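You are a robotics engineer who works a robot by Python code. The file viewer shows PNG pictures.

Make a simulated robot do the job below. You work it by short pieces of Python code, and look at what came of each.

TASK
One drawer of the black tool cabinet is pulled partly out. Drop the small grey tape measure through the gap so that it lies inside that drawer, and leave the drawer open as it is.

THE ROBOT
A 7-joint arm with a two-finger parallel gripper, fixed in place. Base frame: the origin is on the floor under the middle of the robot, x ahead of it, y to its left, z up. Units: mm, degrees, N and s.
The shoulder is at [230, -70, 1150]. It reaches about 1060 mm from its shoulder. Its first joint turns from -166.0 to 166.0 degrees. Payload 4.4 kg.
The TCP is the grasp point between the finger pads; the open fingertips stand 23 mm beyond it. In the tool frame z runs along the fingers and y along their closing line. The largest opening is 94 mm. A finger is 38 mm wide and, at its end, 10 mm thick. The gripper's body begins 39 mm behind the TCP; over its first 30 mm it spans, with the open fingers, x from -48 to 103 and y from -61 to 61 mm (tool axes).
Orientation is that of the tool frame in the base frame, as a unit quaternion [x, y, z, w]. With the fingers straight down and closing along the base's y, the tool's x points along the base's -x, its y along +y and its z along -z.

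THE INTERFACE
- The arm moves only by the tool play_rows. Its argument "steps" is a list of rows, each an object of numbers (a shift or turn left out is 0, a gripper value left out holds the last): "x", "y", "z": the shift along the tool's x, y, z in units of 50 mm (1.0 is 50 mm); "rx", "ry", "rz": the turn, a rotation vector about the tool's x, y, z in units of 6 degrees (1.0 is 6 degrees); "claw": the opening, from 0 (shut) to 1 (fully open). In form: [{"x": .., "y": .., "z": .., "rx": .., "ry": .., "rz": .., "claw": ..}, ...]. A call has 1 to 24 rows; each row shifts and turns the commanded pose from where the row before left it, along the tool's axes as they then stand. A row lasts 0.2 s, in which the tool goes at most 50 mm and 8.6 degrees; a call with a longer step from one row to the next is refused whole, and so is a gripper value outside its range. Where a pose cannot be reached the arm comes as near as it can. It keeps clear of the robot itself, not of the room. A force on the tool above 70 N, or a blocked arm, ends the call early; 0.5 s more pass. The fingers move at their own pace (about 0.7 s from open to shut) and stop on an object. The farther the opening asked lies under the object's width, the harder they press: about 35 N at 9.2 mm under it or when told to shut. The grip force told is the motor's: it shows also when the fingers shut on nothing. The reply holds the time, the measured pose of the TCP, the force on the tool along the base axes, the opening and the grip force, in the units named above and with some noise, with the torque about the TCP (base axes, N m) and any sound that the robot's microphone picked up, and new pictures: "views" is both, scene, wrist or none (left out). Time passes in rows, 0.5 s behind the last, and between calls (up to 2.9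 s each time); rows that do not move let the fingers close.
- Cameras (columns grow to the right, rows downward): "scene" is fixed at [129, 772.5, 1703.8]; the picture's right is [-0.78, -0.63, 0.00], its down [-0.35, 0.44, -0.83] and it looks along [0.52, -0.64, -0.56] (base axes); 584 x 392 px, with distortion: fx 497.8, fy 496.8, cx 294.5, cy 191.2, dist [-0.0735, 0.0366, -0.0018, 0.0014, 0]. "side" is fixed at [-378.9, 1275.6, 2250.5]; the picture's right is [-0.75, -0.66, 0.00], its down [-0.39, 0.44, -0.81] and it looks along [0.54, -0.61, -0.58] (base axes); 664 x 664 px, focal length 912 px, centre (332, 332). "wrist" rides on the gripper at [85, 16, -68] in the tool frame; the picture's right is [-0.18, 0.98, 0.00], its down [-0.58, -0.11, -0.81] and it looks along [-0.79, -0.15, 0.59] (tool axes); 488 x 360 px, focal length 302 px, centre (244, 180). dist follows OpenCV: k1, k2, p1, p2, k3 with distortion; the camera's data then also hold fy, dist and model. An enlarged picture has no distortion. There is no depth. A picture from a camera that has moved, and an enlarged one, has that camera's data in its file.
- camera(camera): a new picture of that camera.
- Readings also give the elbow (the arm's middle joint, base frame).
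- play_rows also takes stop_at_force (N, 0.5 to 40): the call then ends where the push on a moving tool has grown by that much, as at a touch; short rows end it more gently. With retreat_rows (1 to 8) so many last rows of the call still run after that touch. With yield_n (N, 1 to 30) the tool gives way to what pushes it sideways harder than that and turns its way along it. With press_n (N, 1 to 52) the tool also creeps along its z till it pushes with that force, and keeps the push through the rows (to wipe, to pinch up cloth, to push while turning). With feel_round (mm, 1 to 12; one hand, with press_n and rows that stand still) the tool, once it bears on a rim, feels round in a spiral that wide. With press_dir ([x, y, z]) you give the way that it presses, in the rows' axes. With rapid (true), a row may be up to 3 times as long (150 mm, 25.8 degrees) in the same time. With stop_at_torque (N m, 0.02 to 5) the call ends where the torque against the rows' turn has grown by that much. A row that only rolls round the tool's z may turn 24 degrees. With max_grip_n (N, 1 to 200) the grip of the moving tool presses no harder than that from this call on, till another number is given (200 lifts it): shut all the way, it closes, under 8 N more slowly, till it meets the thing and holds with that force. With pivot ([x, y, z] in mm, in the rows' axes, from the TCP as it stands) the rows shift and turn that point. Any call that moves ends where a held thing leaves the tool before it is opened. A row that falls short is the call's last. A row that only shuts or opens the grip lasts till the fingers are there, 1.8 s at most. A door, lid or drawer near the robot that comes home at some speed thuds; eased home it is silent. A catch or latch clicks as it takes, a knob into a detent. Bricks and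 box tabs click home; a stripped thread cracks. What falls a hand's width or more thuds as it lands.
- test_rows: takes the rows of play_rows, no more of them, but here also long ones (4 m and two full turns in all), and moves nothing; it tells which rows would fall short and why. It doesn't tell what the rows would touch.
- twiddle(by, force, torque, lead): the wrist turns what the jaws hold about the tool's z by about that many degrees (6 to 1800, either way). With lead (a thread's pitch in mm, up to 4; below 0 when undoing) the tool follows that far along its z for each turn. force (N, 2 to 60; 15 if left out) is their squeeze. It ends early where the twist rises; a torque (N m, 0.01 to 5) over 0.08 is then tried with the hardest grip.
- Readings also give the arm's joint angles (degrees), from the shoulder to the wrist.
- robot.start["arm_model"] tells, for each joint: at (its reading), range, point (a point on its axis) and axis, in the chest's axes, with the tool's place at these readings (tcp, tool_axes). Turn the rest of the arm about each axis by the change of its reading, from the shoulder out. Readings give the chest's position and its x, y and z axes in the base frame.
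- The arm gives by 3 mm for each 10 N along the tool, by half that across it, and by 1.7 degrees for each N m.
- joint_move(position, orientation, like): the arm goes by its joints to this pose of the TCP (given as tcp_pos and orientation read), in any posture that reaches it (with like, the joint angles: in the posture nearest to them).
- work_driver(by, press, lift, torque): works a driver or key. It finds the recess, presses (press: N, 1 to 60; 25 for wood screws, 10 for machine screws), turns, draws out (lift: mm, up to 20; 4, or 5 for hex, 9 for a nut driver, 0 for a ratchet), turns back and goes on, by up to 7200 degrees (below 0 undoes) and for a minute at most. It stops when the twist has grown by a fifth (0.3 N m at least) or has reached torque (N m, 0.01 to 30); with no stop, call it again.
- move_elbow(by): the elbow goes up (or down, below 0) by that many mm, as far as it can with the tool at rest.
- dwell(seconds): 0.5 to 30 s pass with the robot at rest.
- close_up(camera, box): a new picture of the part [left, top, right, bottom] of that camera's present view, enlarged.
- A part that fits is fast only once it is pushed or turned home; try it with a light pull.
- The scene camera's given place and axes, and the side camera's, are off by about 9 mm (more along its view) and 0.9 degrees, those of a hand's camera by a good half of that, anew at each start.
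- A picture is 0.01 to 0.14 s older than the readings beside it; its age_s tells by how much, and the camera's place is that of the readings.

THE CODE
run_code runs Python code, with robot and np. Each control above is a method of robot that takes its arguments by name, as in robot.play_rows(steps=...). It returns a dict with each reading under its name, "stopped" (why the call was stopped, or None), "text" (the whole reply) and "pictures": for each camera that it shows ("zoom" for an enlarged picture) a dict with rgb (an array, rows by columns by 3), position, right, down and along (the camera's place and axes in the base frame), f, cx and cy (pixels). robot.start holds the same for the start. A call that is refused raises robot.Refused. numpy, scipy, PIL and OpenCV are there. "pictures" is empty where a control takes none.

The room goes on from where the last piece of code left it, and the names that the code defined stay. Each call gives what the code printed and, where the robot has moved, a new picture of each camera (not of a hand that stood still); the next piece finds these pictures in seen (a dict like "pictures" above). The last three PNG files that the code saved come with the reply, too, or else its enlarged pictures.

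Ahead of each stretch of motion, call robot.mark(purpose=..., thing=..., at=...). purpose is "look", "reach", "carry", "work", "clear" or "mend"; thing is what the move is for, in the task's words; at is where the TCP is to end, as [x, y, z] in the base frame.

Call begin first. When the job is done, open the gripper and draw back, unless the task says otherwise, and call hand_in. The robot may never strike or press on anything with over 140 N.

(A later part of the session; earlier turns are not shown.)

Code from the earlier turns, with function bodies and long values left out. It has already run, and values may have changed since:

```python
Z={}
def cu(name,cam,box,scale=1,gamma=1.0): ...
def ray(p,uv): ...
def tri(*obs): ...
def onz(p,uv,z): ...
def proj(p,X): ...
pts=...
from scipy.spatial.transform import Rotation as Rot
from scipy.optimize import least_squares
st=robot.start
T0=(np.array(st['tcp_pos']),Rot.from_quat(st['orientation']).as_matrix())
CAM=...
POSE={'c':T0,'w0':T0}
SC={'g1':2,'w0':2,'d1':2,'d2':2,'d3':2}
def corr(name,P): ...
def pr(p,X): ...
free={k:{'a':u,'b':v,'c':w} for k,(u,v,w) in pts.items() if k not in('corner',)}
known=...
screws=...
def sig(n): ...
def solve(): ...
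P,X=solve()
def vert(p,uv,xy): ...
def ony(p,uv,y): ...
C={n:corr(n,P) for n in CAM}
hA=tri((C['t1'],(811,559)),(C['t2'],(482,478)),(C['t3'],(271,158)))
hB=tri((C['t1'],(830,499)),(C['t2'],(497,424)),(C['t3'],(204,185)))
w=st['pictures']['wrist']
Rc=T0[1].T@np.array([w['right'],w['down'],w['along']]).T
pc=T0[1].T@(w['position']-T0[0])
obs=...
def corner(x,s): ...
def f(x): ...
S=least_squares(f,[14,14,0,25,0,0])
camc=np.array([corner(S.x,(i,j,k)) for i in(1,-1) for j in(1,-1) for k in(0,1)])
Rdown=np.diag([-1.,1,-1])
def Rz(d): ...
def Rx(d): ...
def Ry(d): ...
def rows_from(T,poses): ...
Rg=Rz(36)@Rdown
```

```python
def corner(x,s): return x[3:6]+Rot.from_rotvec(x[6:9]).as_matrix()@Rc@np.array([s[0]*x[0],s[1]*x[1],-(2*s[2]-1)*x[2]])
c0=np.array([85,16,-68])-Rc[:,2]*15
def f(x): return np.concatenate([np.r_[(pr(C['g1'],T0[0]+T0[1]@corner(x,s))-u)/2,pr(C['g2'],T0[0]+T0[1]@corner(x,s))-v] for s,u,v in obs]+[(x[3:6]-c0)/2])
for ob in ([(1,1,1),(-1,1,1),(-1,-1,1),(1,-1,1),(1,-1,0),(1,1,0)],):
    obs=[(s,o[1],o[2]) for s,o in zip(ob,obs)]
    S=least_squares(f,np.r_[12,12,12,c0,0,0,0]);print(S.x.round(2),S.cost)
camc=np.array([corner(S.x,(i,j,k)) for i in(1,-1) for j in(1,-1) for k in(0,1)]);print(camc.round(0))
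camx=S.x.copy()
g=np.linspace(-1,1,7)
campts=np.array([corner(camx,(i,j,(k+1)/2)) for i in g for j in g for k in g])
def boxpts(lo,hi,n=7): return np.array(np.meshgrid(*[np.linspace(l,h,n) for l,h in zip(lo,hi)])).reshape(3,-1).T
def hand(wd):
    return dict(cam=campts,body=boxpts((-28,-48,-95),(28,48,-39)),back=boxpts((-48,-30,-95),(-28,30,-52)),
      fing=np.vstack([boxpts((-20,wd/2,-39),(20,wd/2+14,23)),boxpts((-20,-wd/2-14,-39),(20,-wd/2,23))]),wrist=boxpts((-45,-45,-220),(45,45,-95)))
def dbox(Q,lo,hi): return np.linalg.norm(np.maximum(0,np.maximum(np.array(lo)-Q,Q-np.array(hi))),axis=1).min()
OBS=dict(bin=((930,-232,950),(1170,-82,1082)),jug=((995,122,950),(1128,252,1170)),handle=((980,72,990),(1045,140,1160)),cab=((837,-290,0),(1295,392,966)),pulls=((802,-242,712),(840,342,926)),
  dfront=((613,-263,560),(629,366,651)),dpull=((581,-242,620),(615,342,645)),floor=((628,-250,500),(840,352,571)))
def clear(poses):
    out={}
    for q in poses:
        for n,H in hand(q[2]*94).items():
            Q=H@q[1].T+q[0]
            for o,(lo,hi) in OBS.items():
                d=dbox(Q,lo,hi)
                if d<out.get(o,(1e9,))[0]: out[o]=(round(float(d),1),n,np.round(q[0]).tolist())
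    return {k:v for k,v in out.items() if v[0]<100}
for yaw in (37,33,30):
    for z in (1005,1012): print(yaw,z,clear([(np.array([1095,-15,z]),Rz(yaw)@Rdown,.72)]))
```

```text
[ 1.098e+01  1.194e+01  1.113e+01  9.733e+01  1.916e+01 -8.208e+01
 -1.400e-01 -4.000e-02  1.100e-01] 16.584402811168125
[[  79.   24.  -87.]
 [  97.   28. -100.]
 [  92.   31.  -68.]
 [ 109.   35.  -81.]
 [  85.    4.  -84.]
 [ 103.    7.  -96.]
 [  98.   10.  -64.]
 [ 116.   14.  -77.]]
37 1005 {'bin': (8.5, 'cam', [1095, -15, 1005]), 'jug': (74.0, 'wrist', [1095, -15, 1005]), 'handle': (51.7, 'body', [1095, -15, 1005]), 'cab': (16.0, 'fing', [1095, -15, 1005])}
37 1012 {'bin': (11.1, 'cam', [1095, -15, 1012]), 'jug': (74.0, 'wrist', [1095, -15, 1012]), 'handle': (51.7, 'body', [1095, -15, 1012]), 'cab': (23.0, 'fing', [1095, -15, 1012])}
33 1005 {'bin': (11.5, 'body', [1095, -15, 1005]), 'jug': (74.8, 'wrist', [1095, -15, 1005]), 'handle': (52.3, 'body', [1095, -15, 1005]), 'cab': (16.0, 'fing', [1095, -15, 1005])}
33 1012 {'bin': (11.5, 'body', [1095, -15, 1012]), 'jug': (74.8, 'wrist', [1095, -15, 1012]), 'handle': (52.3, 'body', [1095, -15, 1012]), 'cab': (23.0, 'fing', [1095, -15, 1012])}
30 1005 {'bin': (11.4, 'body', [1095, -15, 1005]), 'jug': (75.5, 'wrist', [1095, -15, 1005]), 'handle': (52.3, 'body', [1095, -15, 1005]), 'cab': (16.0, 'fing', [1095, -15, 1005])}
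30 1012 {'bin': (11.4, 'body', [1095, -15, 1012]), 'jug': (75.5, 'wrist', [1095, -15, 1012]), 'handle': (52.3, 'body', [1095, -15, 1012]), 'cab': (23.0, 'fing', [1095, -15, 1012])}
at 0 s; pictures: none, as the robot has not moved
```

```python
from scipy.spatial.transform import Slerp
from math import comb
def bez(ctrl,t):
    ctrl=np.array(ctrl,float);n=len(ctrl)-1
    return sum(comb(n,i)*(1-t)**(n-i)*t**i*ctrl[i] for i in range(n+1))
def ease(n,ramp=3):
    v=np.array([min(1,(i+.6)/ramp,(n-i-.4)/ramp) for i in range(n)]);return np.cumsum(v)/v.sum()
def sm(s,a=0,b=1):
    t=np.clip((s-a)/(b-a),0,1);return float(t*t*(3-2*t))
def along_curve(ctrl,n,ramp=3):
    ts=np.linspace(0,1,400);Q=np.array([bez(ctrl,t) for t in ts]);L=np.r_[0,np.cumsum(np.linalg.norm(np.diff(Q,axis=0),axis=1))]
    return [(bez(ctrl,np.interp(s*L[-1],L,ts)),min(s,1.)) for s in ease(n,ramp)]
def sl(Ra,Rb,t): return Slerp([0,1],Rot.from_matrix([Ra,Rb]))(np.clip(t,0,1)).as_matrix()
def pose(r): return (np.array(r['tcp_pos']),Rot.from_quat(r['orientation']).as_matrix())
def mx(rows): return max(np.linalg.norm([r['x'],r['y'],r['z']])*50 for r in rows),max(np.linalg.norm([r['rx'],r['ry'],r['rz']])*6 for r in rows)
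Rg=Rz(35)@Rdown
pre=[1072,-6,1085]
poses=[(p,sl(T0[1],Rg,s),1-.28*s) for p,s in along_curve([T0[0],(830,-50,1200),(1010,0,1175),pre],15)]
rows=rows_from(T0,poses);print(mx(rows),clear(poses))
t=robot.test_rows(steps=rows)['text'];print(t)
if 'every row' in t and min(v[0] for v in clear(poses).values())>15:
    robot.mark(purpose='reach',thing='small grey tape measure',at=[1095,-15,1010])
    r=robot.play_rows(steps=rows);print(r['text']);T1=pose(r)
```

```text
(np.float64(43.43513388507857), np.float64(2.8688673539674854)) {'bin': (24.8, 'fing', [1051.0, -6.0, 1109.0]), 'jug': (66.1, 'wrist', [1072.0, -6.0, 1085.0]), 'handle': (22.6, 'body', [1051.0, -6.0, 1109.0]), 'cab': (96.0, 'fing', [1072.0, -6.0, 1085.0])}
every row is in reach
t: 4.2
tcp_pos: [1073.2, -6.8, 1088.5]
orientation: [-0.3, 0.954, -0.002, 0.0]
ft_force: [0.8, 0.0, 0.4]
moment: [0.0, -0.03, 0.01]
width: 67.9
finger_force: 0.2
joint angles: [-1.3, 62.3, 9.0, 42.5, -8.5, 75.6, -27.2]
elbow: [664.8, -52.0, 1331.1]
joints allow a turn about the tool's z of: [210.0, -150.0]
chest position: [231.5, 0.6, 1148.6]
chest axes: [[1.0, 0.0, -0.0017], [0.0, 1.0, 0.0002], [0.0017, -0.0002, 1.0]]
at 4 s; pictures: scene, wrist, side
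```

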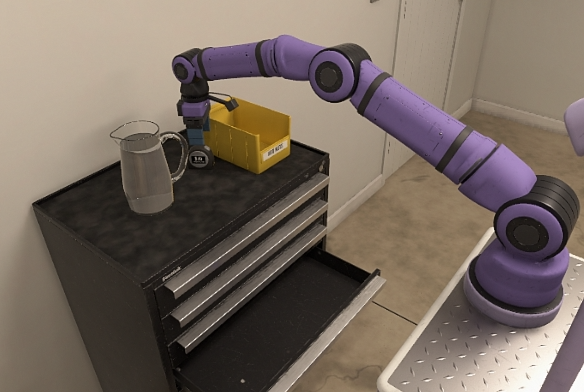

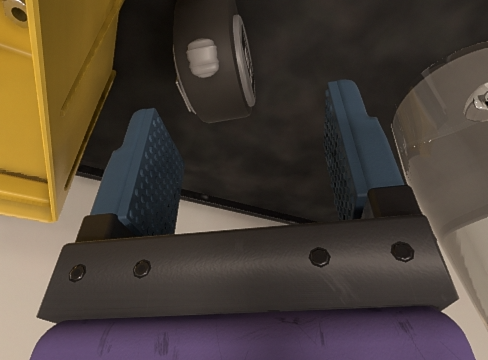

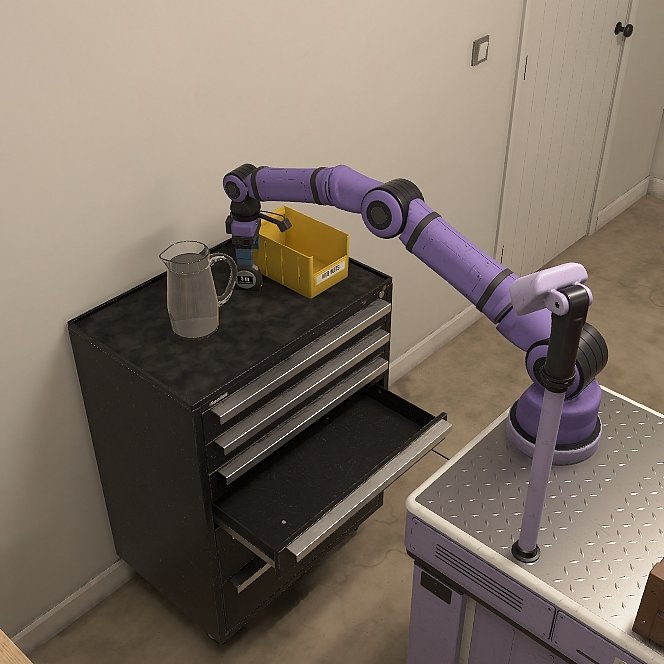

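```python
cu('w1','wrist',[0,0,325,240],scale=2,gamma=.6)
cu('s1','scene',[140,85,270,172],scale=2,gamma=.6)
cu('s2','side',[200,190,310,300],scale=2,gamma=.6)
CAM.update(w1='wrist',s1='scene',s2='side');SC.update(w1=2,s1=2,s2=2);POSE['w1']=T1
C={n:corr(n,P) for n in CAM}
print(Z['w1']['position'],T1[1].T@(Z['w1']['position']-T1[0]))
for k in ('binBL','hook'): print(k,pr(C['w1'],X[k]))
u=np.array([.799,.602,0]);n=np.array([-.602,.799,0]);ct=np.array([1095.4,-15.1,991])
for s in (-21,0,21): print(s,pr(C['w1'],ct+s*n+[0,0,27]),pr(C['w1'],ct+s*n+27*u))
for nm in('s1','s2'):
    print(nm,[pr(C[nm],T1[0]+T1[1]@np.array(t)).round() for t in((19,44,23),(-19,44,23),(19,-34,23))])
```

```text
w1 (360, 488, 3) 453.0 366.0 270.0
s1 (391, 584, 3) 2208.8 692.8 476.3
s2 (664, 664, 3) 5506.1 796.8 857.2
[ 992.7  -42.7 1156.6] [ 86.64014318  16.37434468 -68.05906571]
binBL [162.63226349 658.8846515 ]
hook [604.40088022 -44.02389046]
-21 [539.6804955  301.30355791] [597.93783025 316.46084221]
0 [642.06567521 282.86263761] [683.35610294 301.52586074]
21 [748.9035321  263.61973145] [771.82483348 286.05752112]
s1 [array([577., 532.]), array([450., 528.]), array([630., 409.])]
s2 [array([634., 903.]), array([449., 890.]), array([710., 702.])]
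at 4 s; pictures: w1.png, s1.png, s2.png
```

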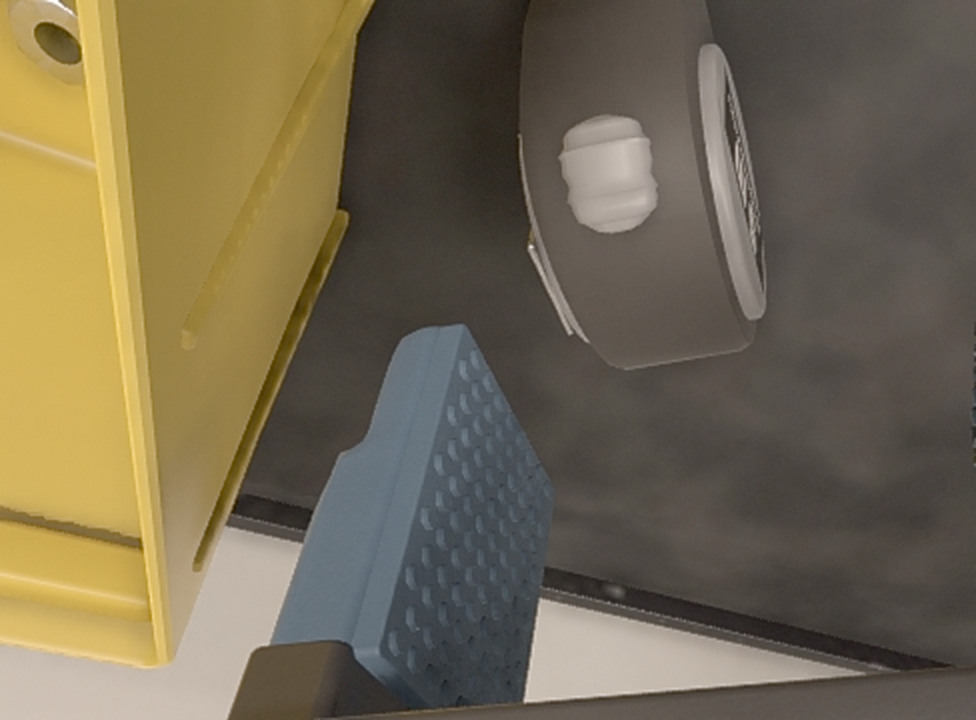

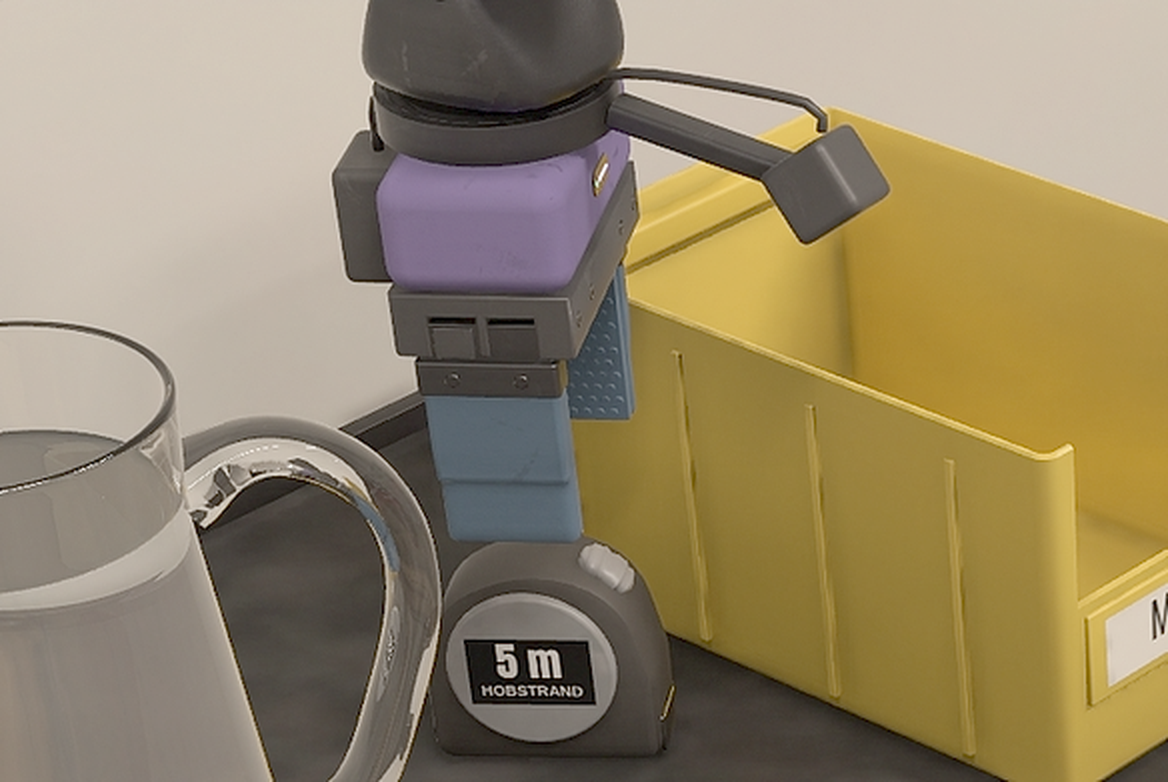

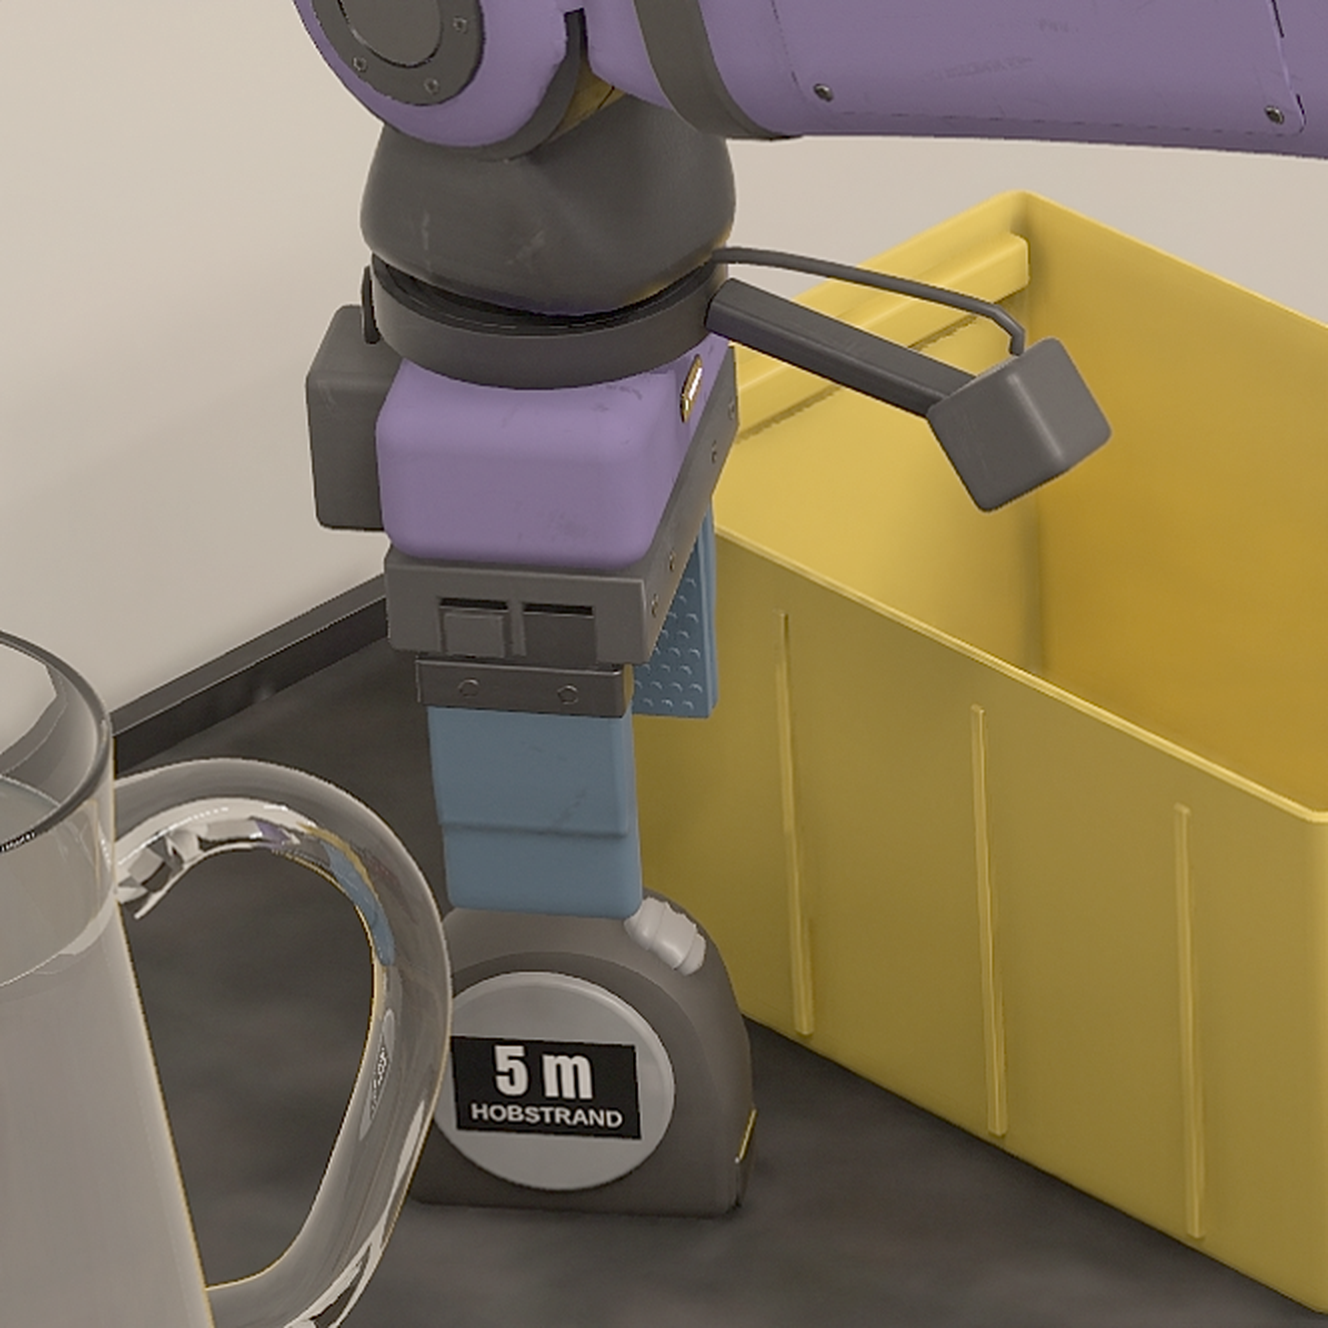

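```python
free['binBL']['w1']=(166,664)
free['button']={'w1':(609,175),'t1':(703,265),'t2':(400,226)}
free['hook'].update({'t1':(820,529),'t2':(490,451),'t3':(238,171)})
free['rib2top']={'w1':(189,346),'s1':(676,352),'s2':(781,612)}
free['rib1top']={'w1':(199,568),'z0':(272,-15),'z1':(323,18)};del free['rib1top']['z0']
free['tlab']={'w1':(742,180),'t1':(558,474),'t2':(269,400)}
known+= [((19,-34,23),{'s1':(629,419),'s2':(708,717),'w1':(466,324)},T1),((-19,-34,23),{'w1':(555,489)},T1),((0,44,23),{'s1':(515,541),'s2':(544,913)},T1)]
def sig(n): return SC.get(n,1)*(max(1.,Z[n]['f']/4000) if CAM[n]!='wrist' else max(1.0,Z[n]['f']/302*0.7)*(2 if n=='w1' else 1))
P,X=solve();C={n:corr(n,P) for n in CAM}
print('bin rim',[onz(C['w1'],uv,X['binBL'][2]) for uv in((116,0),(137,300),(168,655))])
u=np.array([.799,.602,0]);n=np.array([-.602,.799,0])
print([( (X[k]-ct)@np.array([u,n,[0,0,1]]).T).round(1) for k in('hook','button','tlab')])
```

```text
27.744636152177986 [  6.8   -2.66  -3.96   0.33   0.06  -0.85  -0.41  -0.09  -1.28   0.7
   0.41   0.78   6.82   1.9   -4.59   0.22  -0.29  -0.15  26.05  38.85
  21.39 -47.95]
lock [ 836.5 -241.5  940.7] [2.1 2.2 2.3]
labBL [ 934.7 -102.6  993.4] [1.9 1.7 1.7]
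labTL [ 934.4 -103.  1018.4] [1.8 1.7 1.6]
labTR [ 932.7 -207.  1018.1] [2.  2.  1.6]
labBR [ 934.  -207.3  992.8] [2.  2.  1.7]
hook [1065.9  -39.1  969.6] [2.2 1.9 1.8]
h1L [805.8 340.3 924.2] [2.5 1.7 2.1]
h2L [806.2 340.1 831.1] [2.5 1.6 2.4]
h3L [806.5 339.9 736.1] [2.5 1.6 2.7]
h1R [ 807.1 -242.1  924.4] [1.8 2.  2.1]
h2R [ 807.  -241.9  831. ] [1.8 2.1 2.4]
h3R [ 807.  -241.7  736. ] [1.9 2.2 2.7]
h4R [ 585.8 -242.   643.2] [2.  2.4 3.1]
h4L [585.1 339.4 643.2] [2.4 1.9 3.1]
spot [726.2 243.3 567.9] [ 6.9  6.4 11.4]
spot2 [ 834.  -245.2  614.8] [18.1 23.8 25.6]
spot3 [688.4 100.8 572.6] [ 7.9  8.9 13.5]
cFL [840.4 388.4 966. ] [3.2 2.1 2.6]
cFR [ 841.1 -289.9  965.9] [2.4 2.5 2.4]
cBL [1297.4  387.8  966.1] [5.1 2.8 2.8]
binBL [1163.9  -79.  1083.1] [2.3 1.2 1.4]
binBR [1163.4 -225.8 1083. ] [3.  2.7 1.7]
binFL [ 933.7  -84.9 1083. ] [2.3 2.3 1.7]
binFR [ 936.4 -226.5 1083. ] [2.4 2.7 1.7]
dfR [ 628.7 -262.6  649.5] [ 7.9 13.3 13.7]
button [1075.2  -28.3 1021.8] [1.  0.7 1. ]
rib2top [1087.   -76.2 1072.7] [1.6 1.  1.4]
rib1top [1145.6  -76.5 1072.3] [2.  1.1 1.4]
tlab [1.0835e+03 4.0000e-01 9.9240e+02] [1.  0.8 1. ]
bin rim [array([1037.5,  -77. , 1083.1]), array([1071.1,  -77.6, 1083.1]), array([1158.8,  -78.2, 1083.1])]
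[array([-38. ,  -1.4, -21.4]), array([-24.1,   1.6,  30.8]), array([-0.2, 19.5,  1.4])]
at 4 s; pictures: none, as the robot has not moved
```

```python
OBS['bin']=((930,-230,950),(1166,-77,1084))
Tc=(Z['w1']['position']-T1[1]@np.array([85,16,-68]),T1[1]);Tc=((Tc[0]+T1[0])/2,T1[1]);print(Tc[0])
G=np.array([1098,-12.5,1009])
path=[(1079,-8.5,1084),(1090,-11,1074),(1097,-12.3,1061),(1098,-12.5,1046),(1098,-12.5,1031),(1098,-12.5,1019),(1098,-12.5,1012),G]
poses=[(np.array(p,float),Rg,.72) for p in path]
rows=rows_from(Tc,poses);print(mx(rows),clear(poses))
t=robot.test_rows(steps=rows)['text'];print(t)
if 'every row' in t and clear(poses)['bin'][0]>6:
    robot.mark(purpose='reach',thing='small grey tape measure',at=G.tolist())
    r=robot.play_rows(steps=rows);print(r['text'])
    if r['stopped'] is None and np.linalg.norm(r['ft_force'])<4:
        r=robot.play_rows(steps=[{'claw':0}],max_grip_n=30);print(r['text'])
    T2=pose(r)
```

```text
[1072.42036356   -7.11575611 1088.52980242]
(np.float64(15.074813431681337), np.float64(0.24508660167984314)) {'bin': (9.1, 'body', [1098.0, -12.0, 1031.0]), 'jug': (68.4, 'wrist', [1079.0, -8.0, 1084.0]), 'handle': (37.4, 'body', [1079.0, -8.0, 1084.0]), 'cab': (20.0, 'fing', [1098.0, -12.0, 1009.0])}
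every row is in reach
t: 6.0
tcp_pos: [1096.9, -10.3, 1006.5]
orientation: [-0.302, 0.953, 0.003, -0.001]
ft_force: [-0.1, -0.1, 0.0]
moment: [-0.02, -0.03, 0.0]
width: 67.9
finger_force: 0.0
joint angles: [-1.5, 72.2, 8.9, 33.1, -8.5, 75.1, -28.7]
elbow: [685.0, -50.2, 1252.4]
joints allow a turn about the tool's z of: [210.0, -150.0]
chest position: [231.6, 0.6, 1148.6]
chest axes: [[1.0, 0.0, -0.0018], [0.0, 1.0, 0.0002], [0.0018, -0.0002, 1.0]]
t: 7.6
tcp_pos: [1097.0, -10.5, 1008.4]
orientation: [-0.302, 0.953, 0.003, -0.002]
ft_force: [0.5, -0.4, 0.5]
mean force: [0.05, -0.4, 0.19]
moment: [0.01, -0.04, 0.02]
width: 32.0
finger_force: 27.8
joint angles: [-1.6, 72.6, 8.8, 32.2, -8.5, 75.7, -28.8]
elbow: [687.8, -50.3, 1250.0]
joints allow a turn about the tool's z of: [210.0, -150.0]
chest position: [231.6, 0.6, 1148.6]
chest axes: [[1.0, 0.0, -0.0018], [0.0, 1.0, 0.0002], [0.0018, -0.0002, 1.0]]
at 8 s; pictures: scene, wrist, side
```

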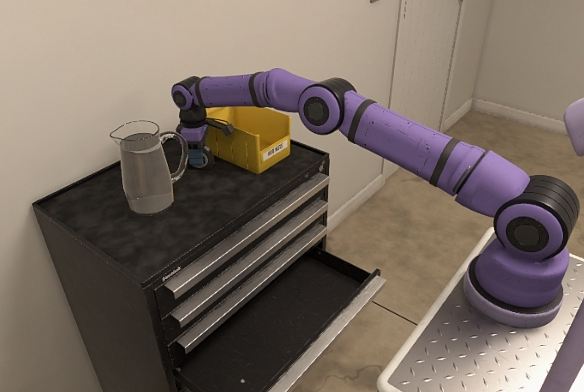

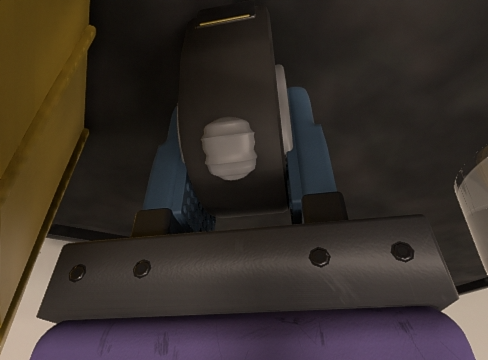

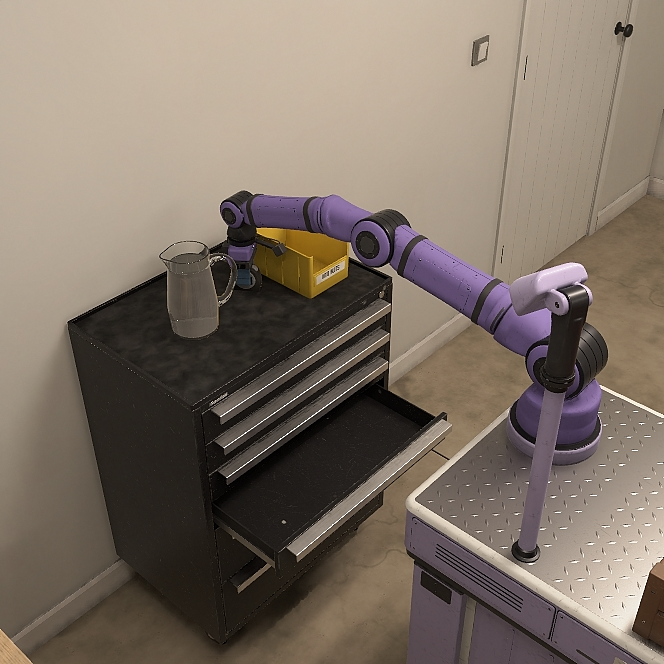

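```python
cu('s3','scene',[165,125,235,180],scale=2,gamma=.6)
hand0=hand
def hand(wd):
    h=hand0(wd);h['tape']=boxpts((-36,-18,-20),(43,18,51));return h
TILT=45
Rp=Rx(TILT)@Rdown
H=np.array([702,40,662])
ctrl=[T2[0],(1100,8,1135),(930,5,1090),(720,15,1130),(660,40,1100),(702,40,880),H]
poses=[(p,Rx(TILT*sm(s,.33,.97))@sl(T2[1],Rdown,sm(s,0.02,.5)),.38) for p,s in along_curve(ctrl,24,3.5)]
for q in poses: print(q[0].round(),clear([q]))
rows=rows_from(T2,[q[:2] for q in poses]);print(mx(rows))
print(robot.test_rows(steps=rows)['text'])
am=st['arm_model'];ch=np.array([232,0,1148.6])
def fk(q):
    R=np.eye(3);t=np.zeros(3);pts=[]
    for i in range(7):
        p=np.array(am['point'][i]);pts.append(R@p+t+ch)
        Ri=Rot.from_rotvec(np.array(am['axis'][i])*np.radians(q[i]-am['at'][i])).as_matrix()
        t=R@(p-Ri@p)+t;R=R@Ri
    return R@np.array(am['tcp'])+t+ch,R@np.array(am['tool_axes']).T,pts
q=np.array(r['joint angles']);print(fk(q)[0])
for pz in poses:
    q0=q.copy()
    q=least_squares(lambda q:np.r_[fk(q)[0]-pz[0],300*Rot.from_matrix(fk(q)[1].T@pz[1]).as_rotvec(),.05*(q-q0)],q0).x
    pp=fk(q)[2];F=np.linspace(pp[4],pp[5],10);U=np.linspace(pp[3],pp[4],5)
    print(q.round(),pp[3].round(),[round(min(dbox(F,*OBS[o]),dbox(U,*OBS[o]))) for o in('cab','pulls','bin','dfront')])
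```

```text
s3 (391, 584, 3) 3513.1 962.4 470.4
[1097.  -10. 1015.] {'bin': (11.8, 'body', [1097.0, -10.0, 1015.0]), 'jug': (69.3, 'wrist', [1097.0, -10.0, 1015.0]), 'handle': (49.0, 'body', [1097.0, -10.0, 1015.0]), 'cab': (0.0, 'tape', [1097.0, -10.0, 1015.0])}
[1094.   -7. 1033.] {'bin': (14.5, 'body', [1094.0, -7.0, 1033.0]), 'jug': (66.6, 'wrist', [1094.0, -7.0, 1033.0]), 'handle': (45.5, 'body', [1094.0, -7.0, 1033.0]), 'cab': (15.3, 'tape', [1094.0, -7.0, 1033.0])}
[1081.   -3. 1058.] {'bin': (22.3, 'body', [1081.0, -3.0, 1058.0]), 'jug': (62.8, 'wrist', [1081.0, -3.0, 1058.0]), 'handle': (34.6, 'body', [1081.0, -3.0, 1058.0]), 'cab': (40.5, 'tape', [1081.0, -3.0, 1058.0])}
[1.049e+03 1.000e+00 1.079e+03] {'bin': (40.2, 'tape', [1049.0, 1.0, 1079.0]), 'jug': (59.6, 'wrist', [1049.0, 1.0, 1079.0]), 'handle': (15.8, 'body', [1049.0, 1.0, 1079.0]), 'cab': (62.3, 'tape', [1049.0, 1.0, 1079.0])}
[1012.    4. 1091.] {'bin': (43.6, 'fing', [1012.0, 4.0, 1091.0]), 'jug': (59.8, 'wrist', [1012.0, 4.0, 1091.0]), 'handle': (12.6, 'body', [1012.0, 4.0, 1091.0]), 'cab': (73.8, 'tape', [1012.0, 4.0, 1091.0])}
[ 973.    7. 1097.] {'bin': (46.4, 'fing', [973.0, 7.0, 1097.0]), 'jug': (61.0, 'wrist', [973.0, 7.0, 1097.0]), 'handle': (10.5, 'body', [973.0, 7.0, 1097.0]), 'cab': (80.0, 'tape', [973.0, 7.0, 1097.0])}
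[ 934.    9. 1100.] {'bin': (49.9, 'fing', [934.0, 9.0, 1100.0]), 'jug': (69.4, 'wrist', [934.0, 9.0, 1100.0]), 'handle': (21.8, 'back', [934.0, 9.0, 1100.0]), 'cab': (82.8, 'tape', [934.0, 9.0, 1100.0])}
[ 895.   12. 1100.] {'bin': (62.2, 'fing', [895.0, 12.0, 1100.0]), 'jug': (90.1, 'wrist', [895.0, 12.0, 1100.0]), 'handle': (48.8, 'back', [895.0, 12.0, 1100.0]), 'cab': (82.7, 'tape', [895.0, 12.0, 1100.0])}
[ 857.   15. 1097.] {'bin': (79.8, 'fing', [857.0, 15.0, 1097.0]), 'handle': (82.7, 'back', [857.0, 15.0, 1097.0]), 'cab': (79.4, 'tape', [857.0, 15.0, 1097.0])}
[ 818.   18. 1089.] {'cab': (71.6, 'tape', [818.0, 18.0, 1089.0])}
[ 782.   22. 1076.] {'cab': (60.6, 'tape', [782.0, 22.0, 1076.0]), 'pulls': (97.6, 'tape', [782.0, 22.0, 1076.0])}
[ 750.   26. 1054.] {'cab': (62.3, 'tape', [750.0, 26.0, 1054.0]), 'pulls': (76.9, 'tape', [750.0, 26.0, 1054.0])}
[ 725.   30. 1024.] {'cab': (75.9, 'tape', [725.0, 30.0, 1024.0]), 'pulls': (60.2, 'tape', [725.0, 30.0, 1024.0])}
[710.  33. 988.] {'cab': (91.1, 'tape', [710.0, 33.0, 988.0]), 'pulls': (56.6, 'tape', [710.0, 33.0, 988.0])}
[702.  35. 950.] {'cab': (89.9, 'back', [702.0, 35.0, 950.0]), 'pulls': (64.4, 'tape', [702.0, 35.0, 950.0])}
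[698.  37. 911.] {'cab': (91.2, 'back', [698.0, 37.0, 911.0]), 'pulls': (59.0, 'back', [698.0, 37.0, 911.0])}
[697.  38. 872.] {'cab': (92.4, 'back', [697.0, 38.0, 872.0]), 'pulls': (57.4, 'back', [697.0, 38.0, 872.0])}
[697.  39. 833.] {'cab': (92.0, 'back', [697.0, 39.0, 833.0]), 'pulls': (57.0, 'back', [697.0, 39.0, 833.0])}
[698.  40. 794.] {'cab': (90.7, 'back', [698.0, 40.0, 794.0]), 'pulls': (55.7, 'back', [698.0, 40.0, 794.0]), 'dfront': (95.9, 'tape', [698.0, 40.0, 794.0])}
[700.  40. 755.] {'cab': (89.2, 'back', [700.0, 40.0, 755.0]), 'pulls': (54.2, 'back', [700.0, 40.0, 755.0]), 'dfront': (60.8, 'tape', [700.0, 40.0, 755.0]), 'dpull': (73.2, 'tape', [700.0, 40.0, 755.0])}
[701.  40. 716.] {'cab': (87.9, 'back', [701.0, 40.0, 716.0]), 'pulls': (52.9, 'back', [701.0, 40.0, 716.0]), 'dfront': (33.1, 'tape', [701.0, 40.0, 716.0]), 'dpull': (48.3, 'tape', [701.0, 40.0, 716.0]), 'floor': (95.7, 'tape', [701.0, 40.0, 716.0])}
[702.  40. 687.] {'cab': (87.2, 'back', [702.0, 40.0, 687.0]), 'pulls': (52.2, 'back', [702.0, 40.0, 687.0]), 'dfront': (29.8, 'tape', [702.0, 40.0, 687.0]), 'dpull': (43.8, 'tape', [702.0, 40.0, 687.0]), 'floor': (66.8, 'tape', [702.0, 40.0, 687.0])}
[702.  40. 669.] {'cab': (87.0, 'back', [702.0, 40.0, 669.0]), 'pulls': (52.0, 'back', [702.0, 40.0, 669.0]), 'dfront': (30.0, 'tape', [702.0, 40.0, 669.0]), 'dpull': (44.0, 'tape', [702.0, 40.0, 669.0]), 'floor': (48.9, 'tape', [702.0, 40.0, 669.0])}
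[702.  40. 662.] {'cab': (87.0, 'back', [702.0, 40.0, 662.0]), 'pulls': (52.0, 'back', [702.0, 40.0, 662.0]), 'dfront': (30.0, 'tape', [702.0, 40.0, 662.0]), 'dpull': (44.0, 'tape', [702.0, 40.0, 662.0]), 'floor': (42.2, 'tape', [702.0, 40.0, 662.0])}
(np.float64(39.12844628568058), np.float64(5.2315714966241735))
every row is in reach
[1096.35263278  -10.37345427 1009.98832438]
[ -2.  73.   9.  31.  -8.  77. -29.] [ 688.  -50. 1248.] [226, 319, 127, 600]
[ -2.  71.   9.  32.  -8.  77. -29.] [ 685.  -49. 1261.] [244, 333, 143, 612]
[ -2.  66.   9.  39.  -8.  76. -27.] [ 674.  -50. 1299.] [269, 360, 168, 649]
[ -1.  59.   9.  51.  -7.  71. -23.] [ 650.  -53. 1357.] [290, 382, 189, 706]
[ -1.  52.   8.  63.  -6.  65. -19.] [ 624.  -54. 1403.] [302, 383, 201, 721]
[ -2.  47.   7.  73.  -5.  61. -14.] [ 597.  -52. 1440.] [308, 373, 208, 712]
[-3. 42.  6. 82. -4. 57. -8.] [ 571.  -49. 1470.] [311, 364, 211, 697]
[-4. 37.  4. 90. -3. 53. -3.] [ 546.  -44. 1494.] [311, 355, 215, 680]
[-5. 34.  3. 98. -2. 49.  2.] [ 522.  -41. 1514.] [308, 348, 223, 663]
[ -5.  31.   3. 105.   0.  45.   5.] [ 502.  -41. 1530.] [301, 340, 232, 644]
[ -4.  28.   5. 112.   3.  40.   5.] [ 487.  -46. 1540.] [291, 327, 240, 620]
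[ -2.  28.   8. 118.   8.  34.   2.] [ 483.  -57. 1543.] [278, 308, 245, 591]
[  4.  29.  13. 122.  12.  28.  -3.] [ 495.  -76. 1536.] [257, 282, 244, 554]
[ 10.  34.  20. 125.  16.  22.  -9.] [ 519. -108. 1516.] [230, 249, 239, 513]
[ 18.  40.  27. 126.  18.  16. -14.] [ 550. -152. 1482.] [201, 213, 235, 469]
[ 24.  48.  32. 126.  18.  12. -19.] [ 578. -200. 1435.] [173, 177, 235, 424]
[ 29.  56.  36. 125.  16.   8. -22.] [ 599. -245. 1379.] [151, 143, 234, 378]
[ 32.  65.  38. 123.  14.   7. -26.] [ 611. -282. 1320.] [140, 116, 233, 332]
[ 35.  72.  39. 120.  12.   7. -29.] [ 617. -309. 1263.] [139, 104, 233, 287]
[ 37.  79.  39. 116.  10.   7. -31.] [ 618. -326. 1210.] [137, 102, 237, 244]
[ 38.  84.  39. 112.   8.   8. -34.] [ 617. -334. 1164.] [136, 101, 242, 204]
[ 37.  88.  38. 109.   7.   8. -35.] [ 617. -334. 1134.] [135, 100, 247, 177]
[ 37.  90.  37. 107.   7.   8. -36.] [ 617. -332. 1117.] [135, 100, 249, 160]
[ 37.  91.  37. 107.   7.   8. -36.] [ 617. -331. 1111.] [135, 100, 250, 155]
at 8 s; pictures: scene, wrist, side, s3.png
```

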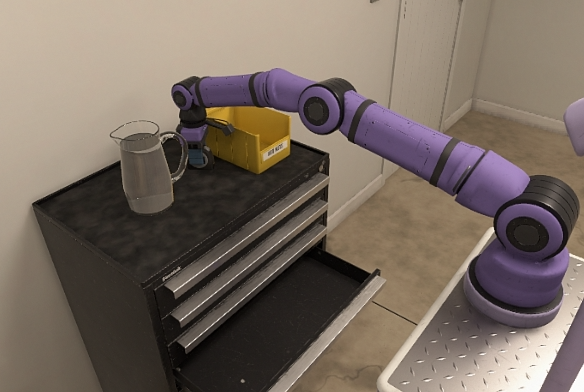

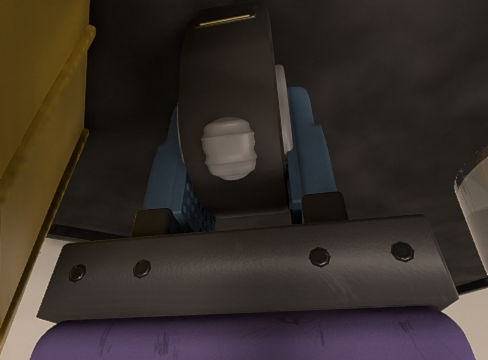

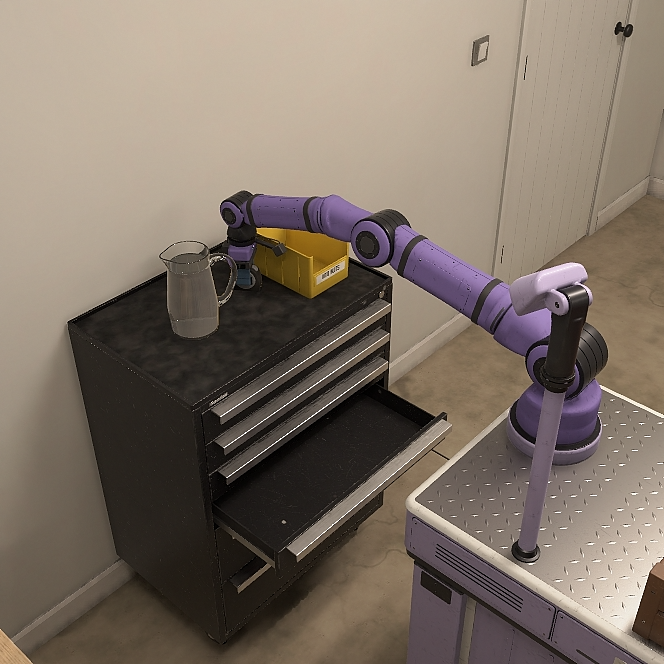

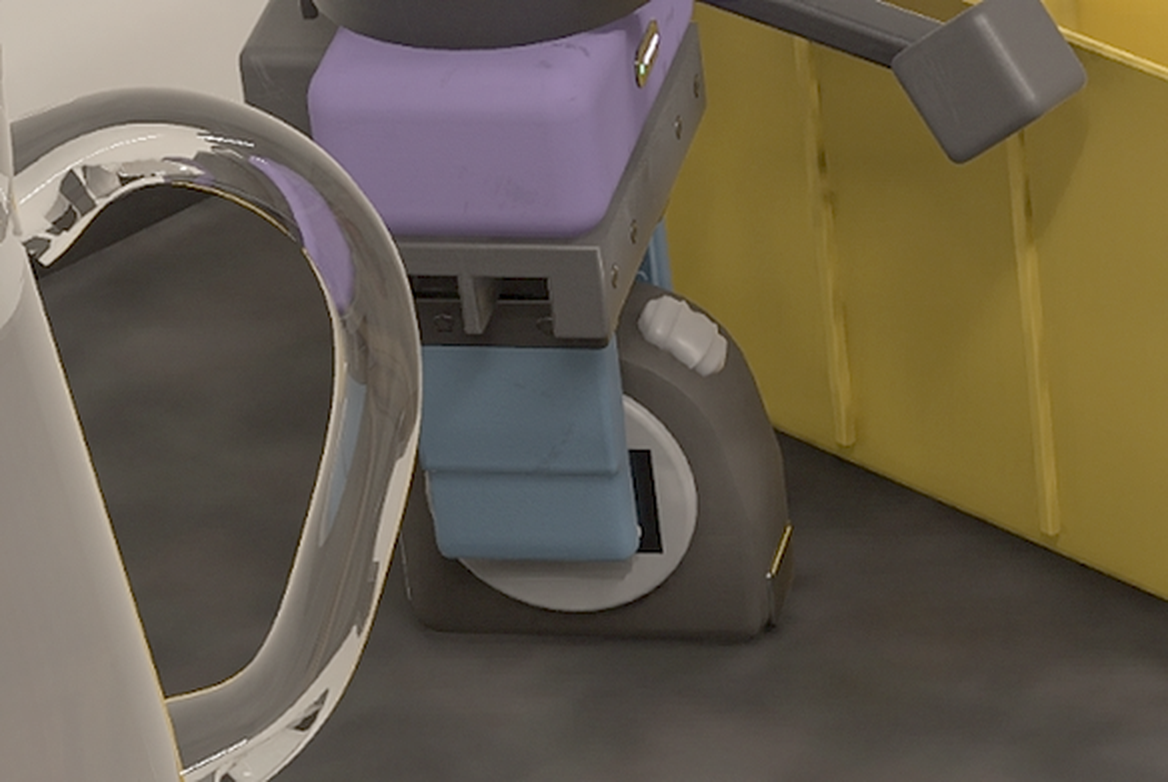

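```python
ctrl=[T2[0],(1100,-6,1135),(930,-28,1090),(720,-15,1130),(660,40,1100),(702,40,880),H]
poses=[(p,Rx(TILT*sm(s,.30,.95))@sl(T2[1],Rdown,sm(s,0.0,.42)),.38) for p,s in along_curve(ctrl,24,3.5)]
cl=clear(poses[1:]);print(cl)
rows=rows_from(T2,[q[:2] for q in poses]);print(mx(rows))
t=robot.test_rows(steps=rows)['text'];print(t)
if 'every row' in t and cl['handle'][0]>20 and cl['bin'][0]>10:
    robot.mark(purpose='carry',thing='small grey tape measure',at=[702,40,620])
    r=robot.play_rows(steps=rows);print(r['text']);T3=pose(r)
```

```text
{'bin': (11.4, 'body', [1094.0, -10.0, 1033.0]), 'jug': (69.8, 'wrist', [1094.0, -10.0, 1033.0]), 'handle': (28.8, 'body', [1048.0, -12.0, 1080.0]), 'cab': (15.6, 'tape', [1094.0, -10.0, 1033.0]), 'pulls': (52.0, 'back', [702.0, 40.0, 669.0]), 'dfront': (29.8, 'tape', [702.0, 40.0, 687.0]), 'dpull': (43.8, 'tape', [702.0, 40.0, 687.0]), 'floor': (42.2, 'tape', [702.0, 40.0, 662.0])}
(np.float64(39.18915797772014), np.float64(5.953665151795807))
every row is in reach
t: 12.3
tcp_pos: [702.7, 39.4, 749.9]
orientation: [-0.001, 0.927, 0.374, 0.002]
ft_force: [0.2, -0.4, 0.6]
moment: [0.01, -0.03, 0.04]
width: 0.0
finger_force: 13.4
joint angles: [37.0, 79.4, 39.0, 115.5, 15.5, 7.5, -37.8]
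elbow: [614.6, -328.3, 1202.8]
joints allow a turn about the tool's z of: [260.0, -220.0]
chest position: [232.2, -1.1, 1150.4]
chest axes: [[1.0, -0.0002, -0.0015], [0.0002, 1.0, 0.0006], [0.0015, -0.0006, 1.0]]
heard: thud
stopped in row 21: the held thing left the tool; the commanded pose is now the measured one
at 12 s; pictures: scene, wrist, side
```

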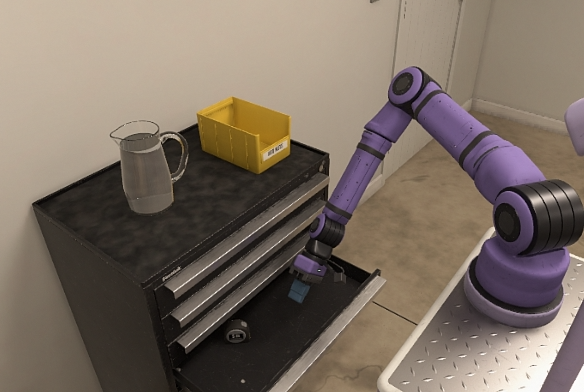

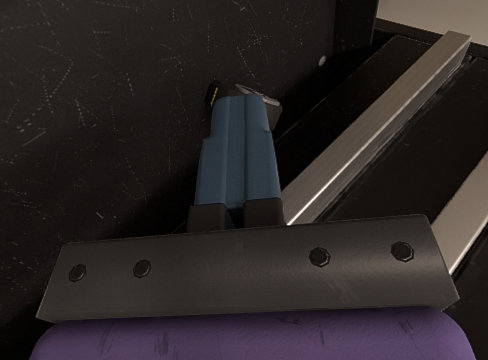

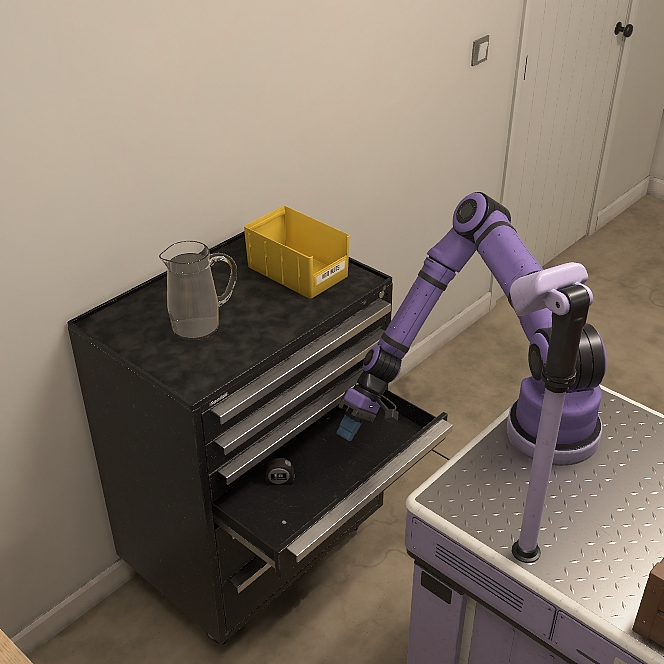

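```python
cu('e1','scene',[200,305,275,360],scale=2,gamma=.55)
cu('e2','side',[245,435,315,505],gamma=.55)
cu('e3','side',[180,340,480,640],scale=2,gamma=.6)
CAM.update(e1='scene',e2='side',e3='side');SC.update(e1=2,e3=2)
```

```text
e1 (391, 584, 3) 3433.1 689.9 -790.7
e2 (664, 664, 3) 8652.5 825.3 -977.0
e3 (664, 664, 3) 2018.9 336.4 -17.7
at 12 s; pictures: e1.png, e2.png, e3.png
```

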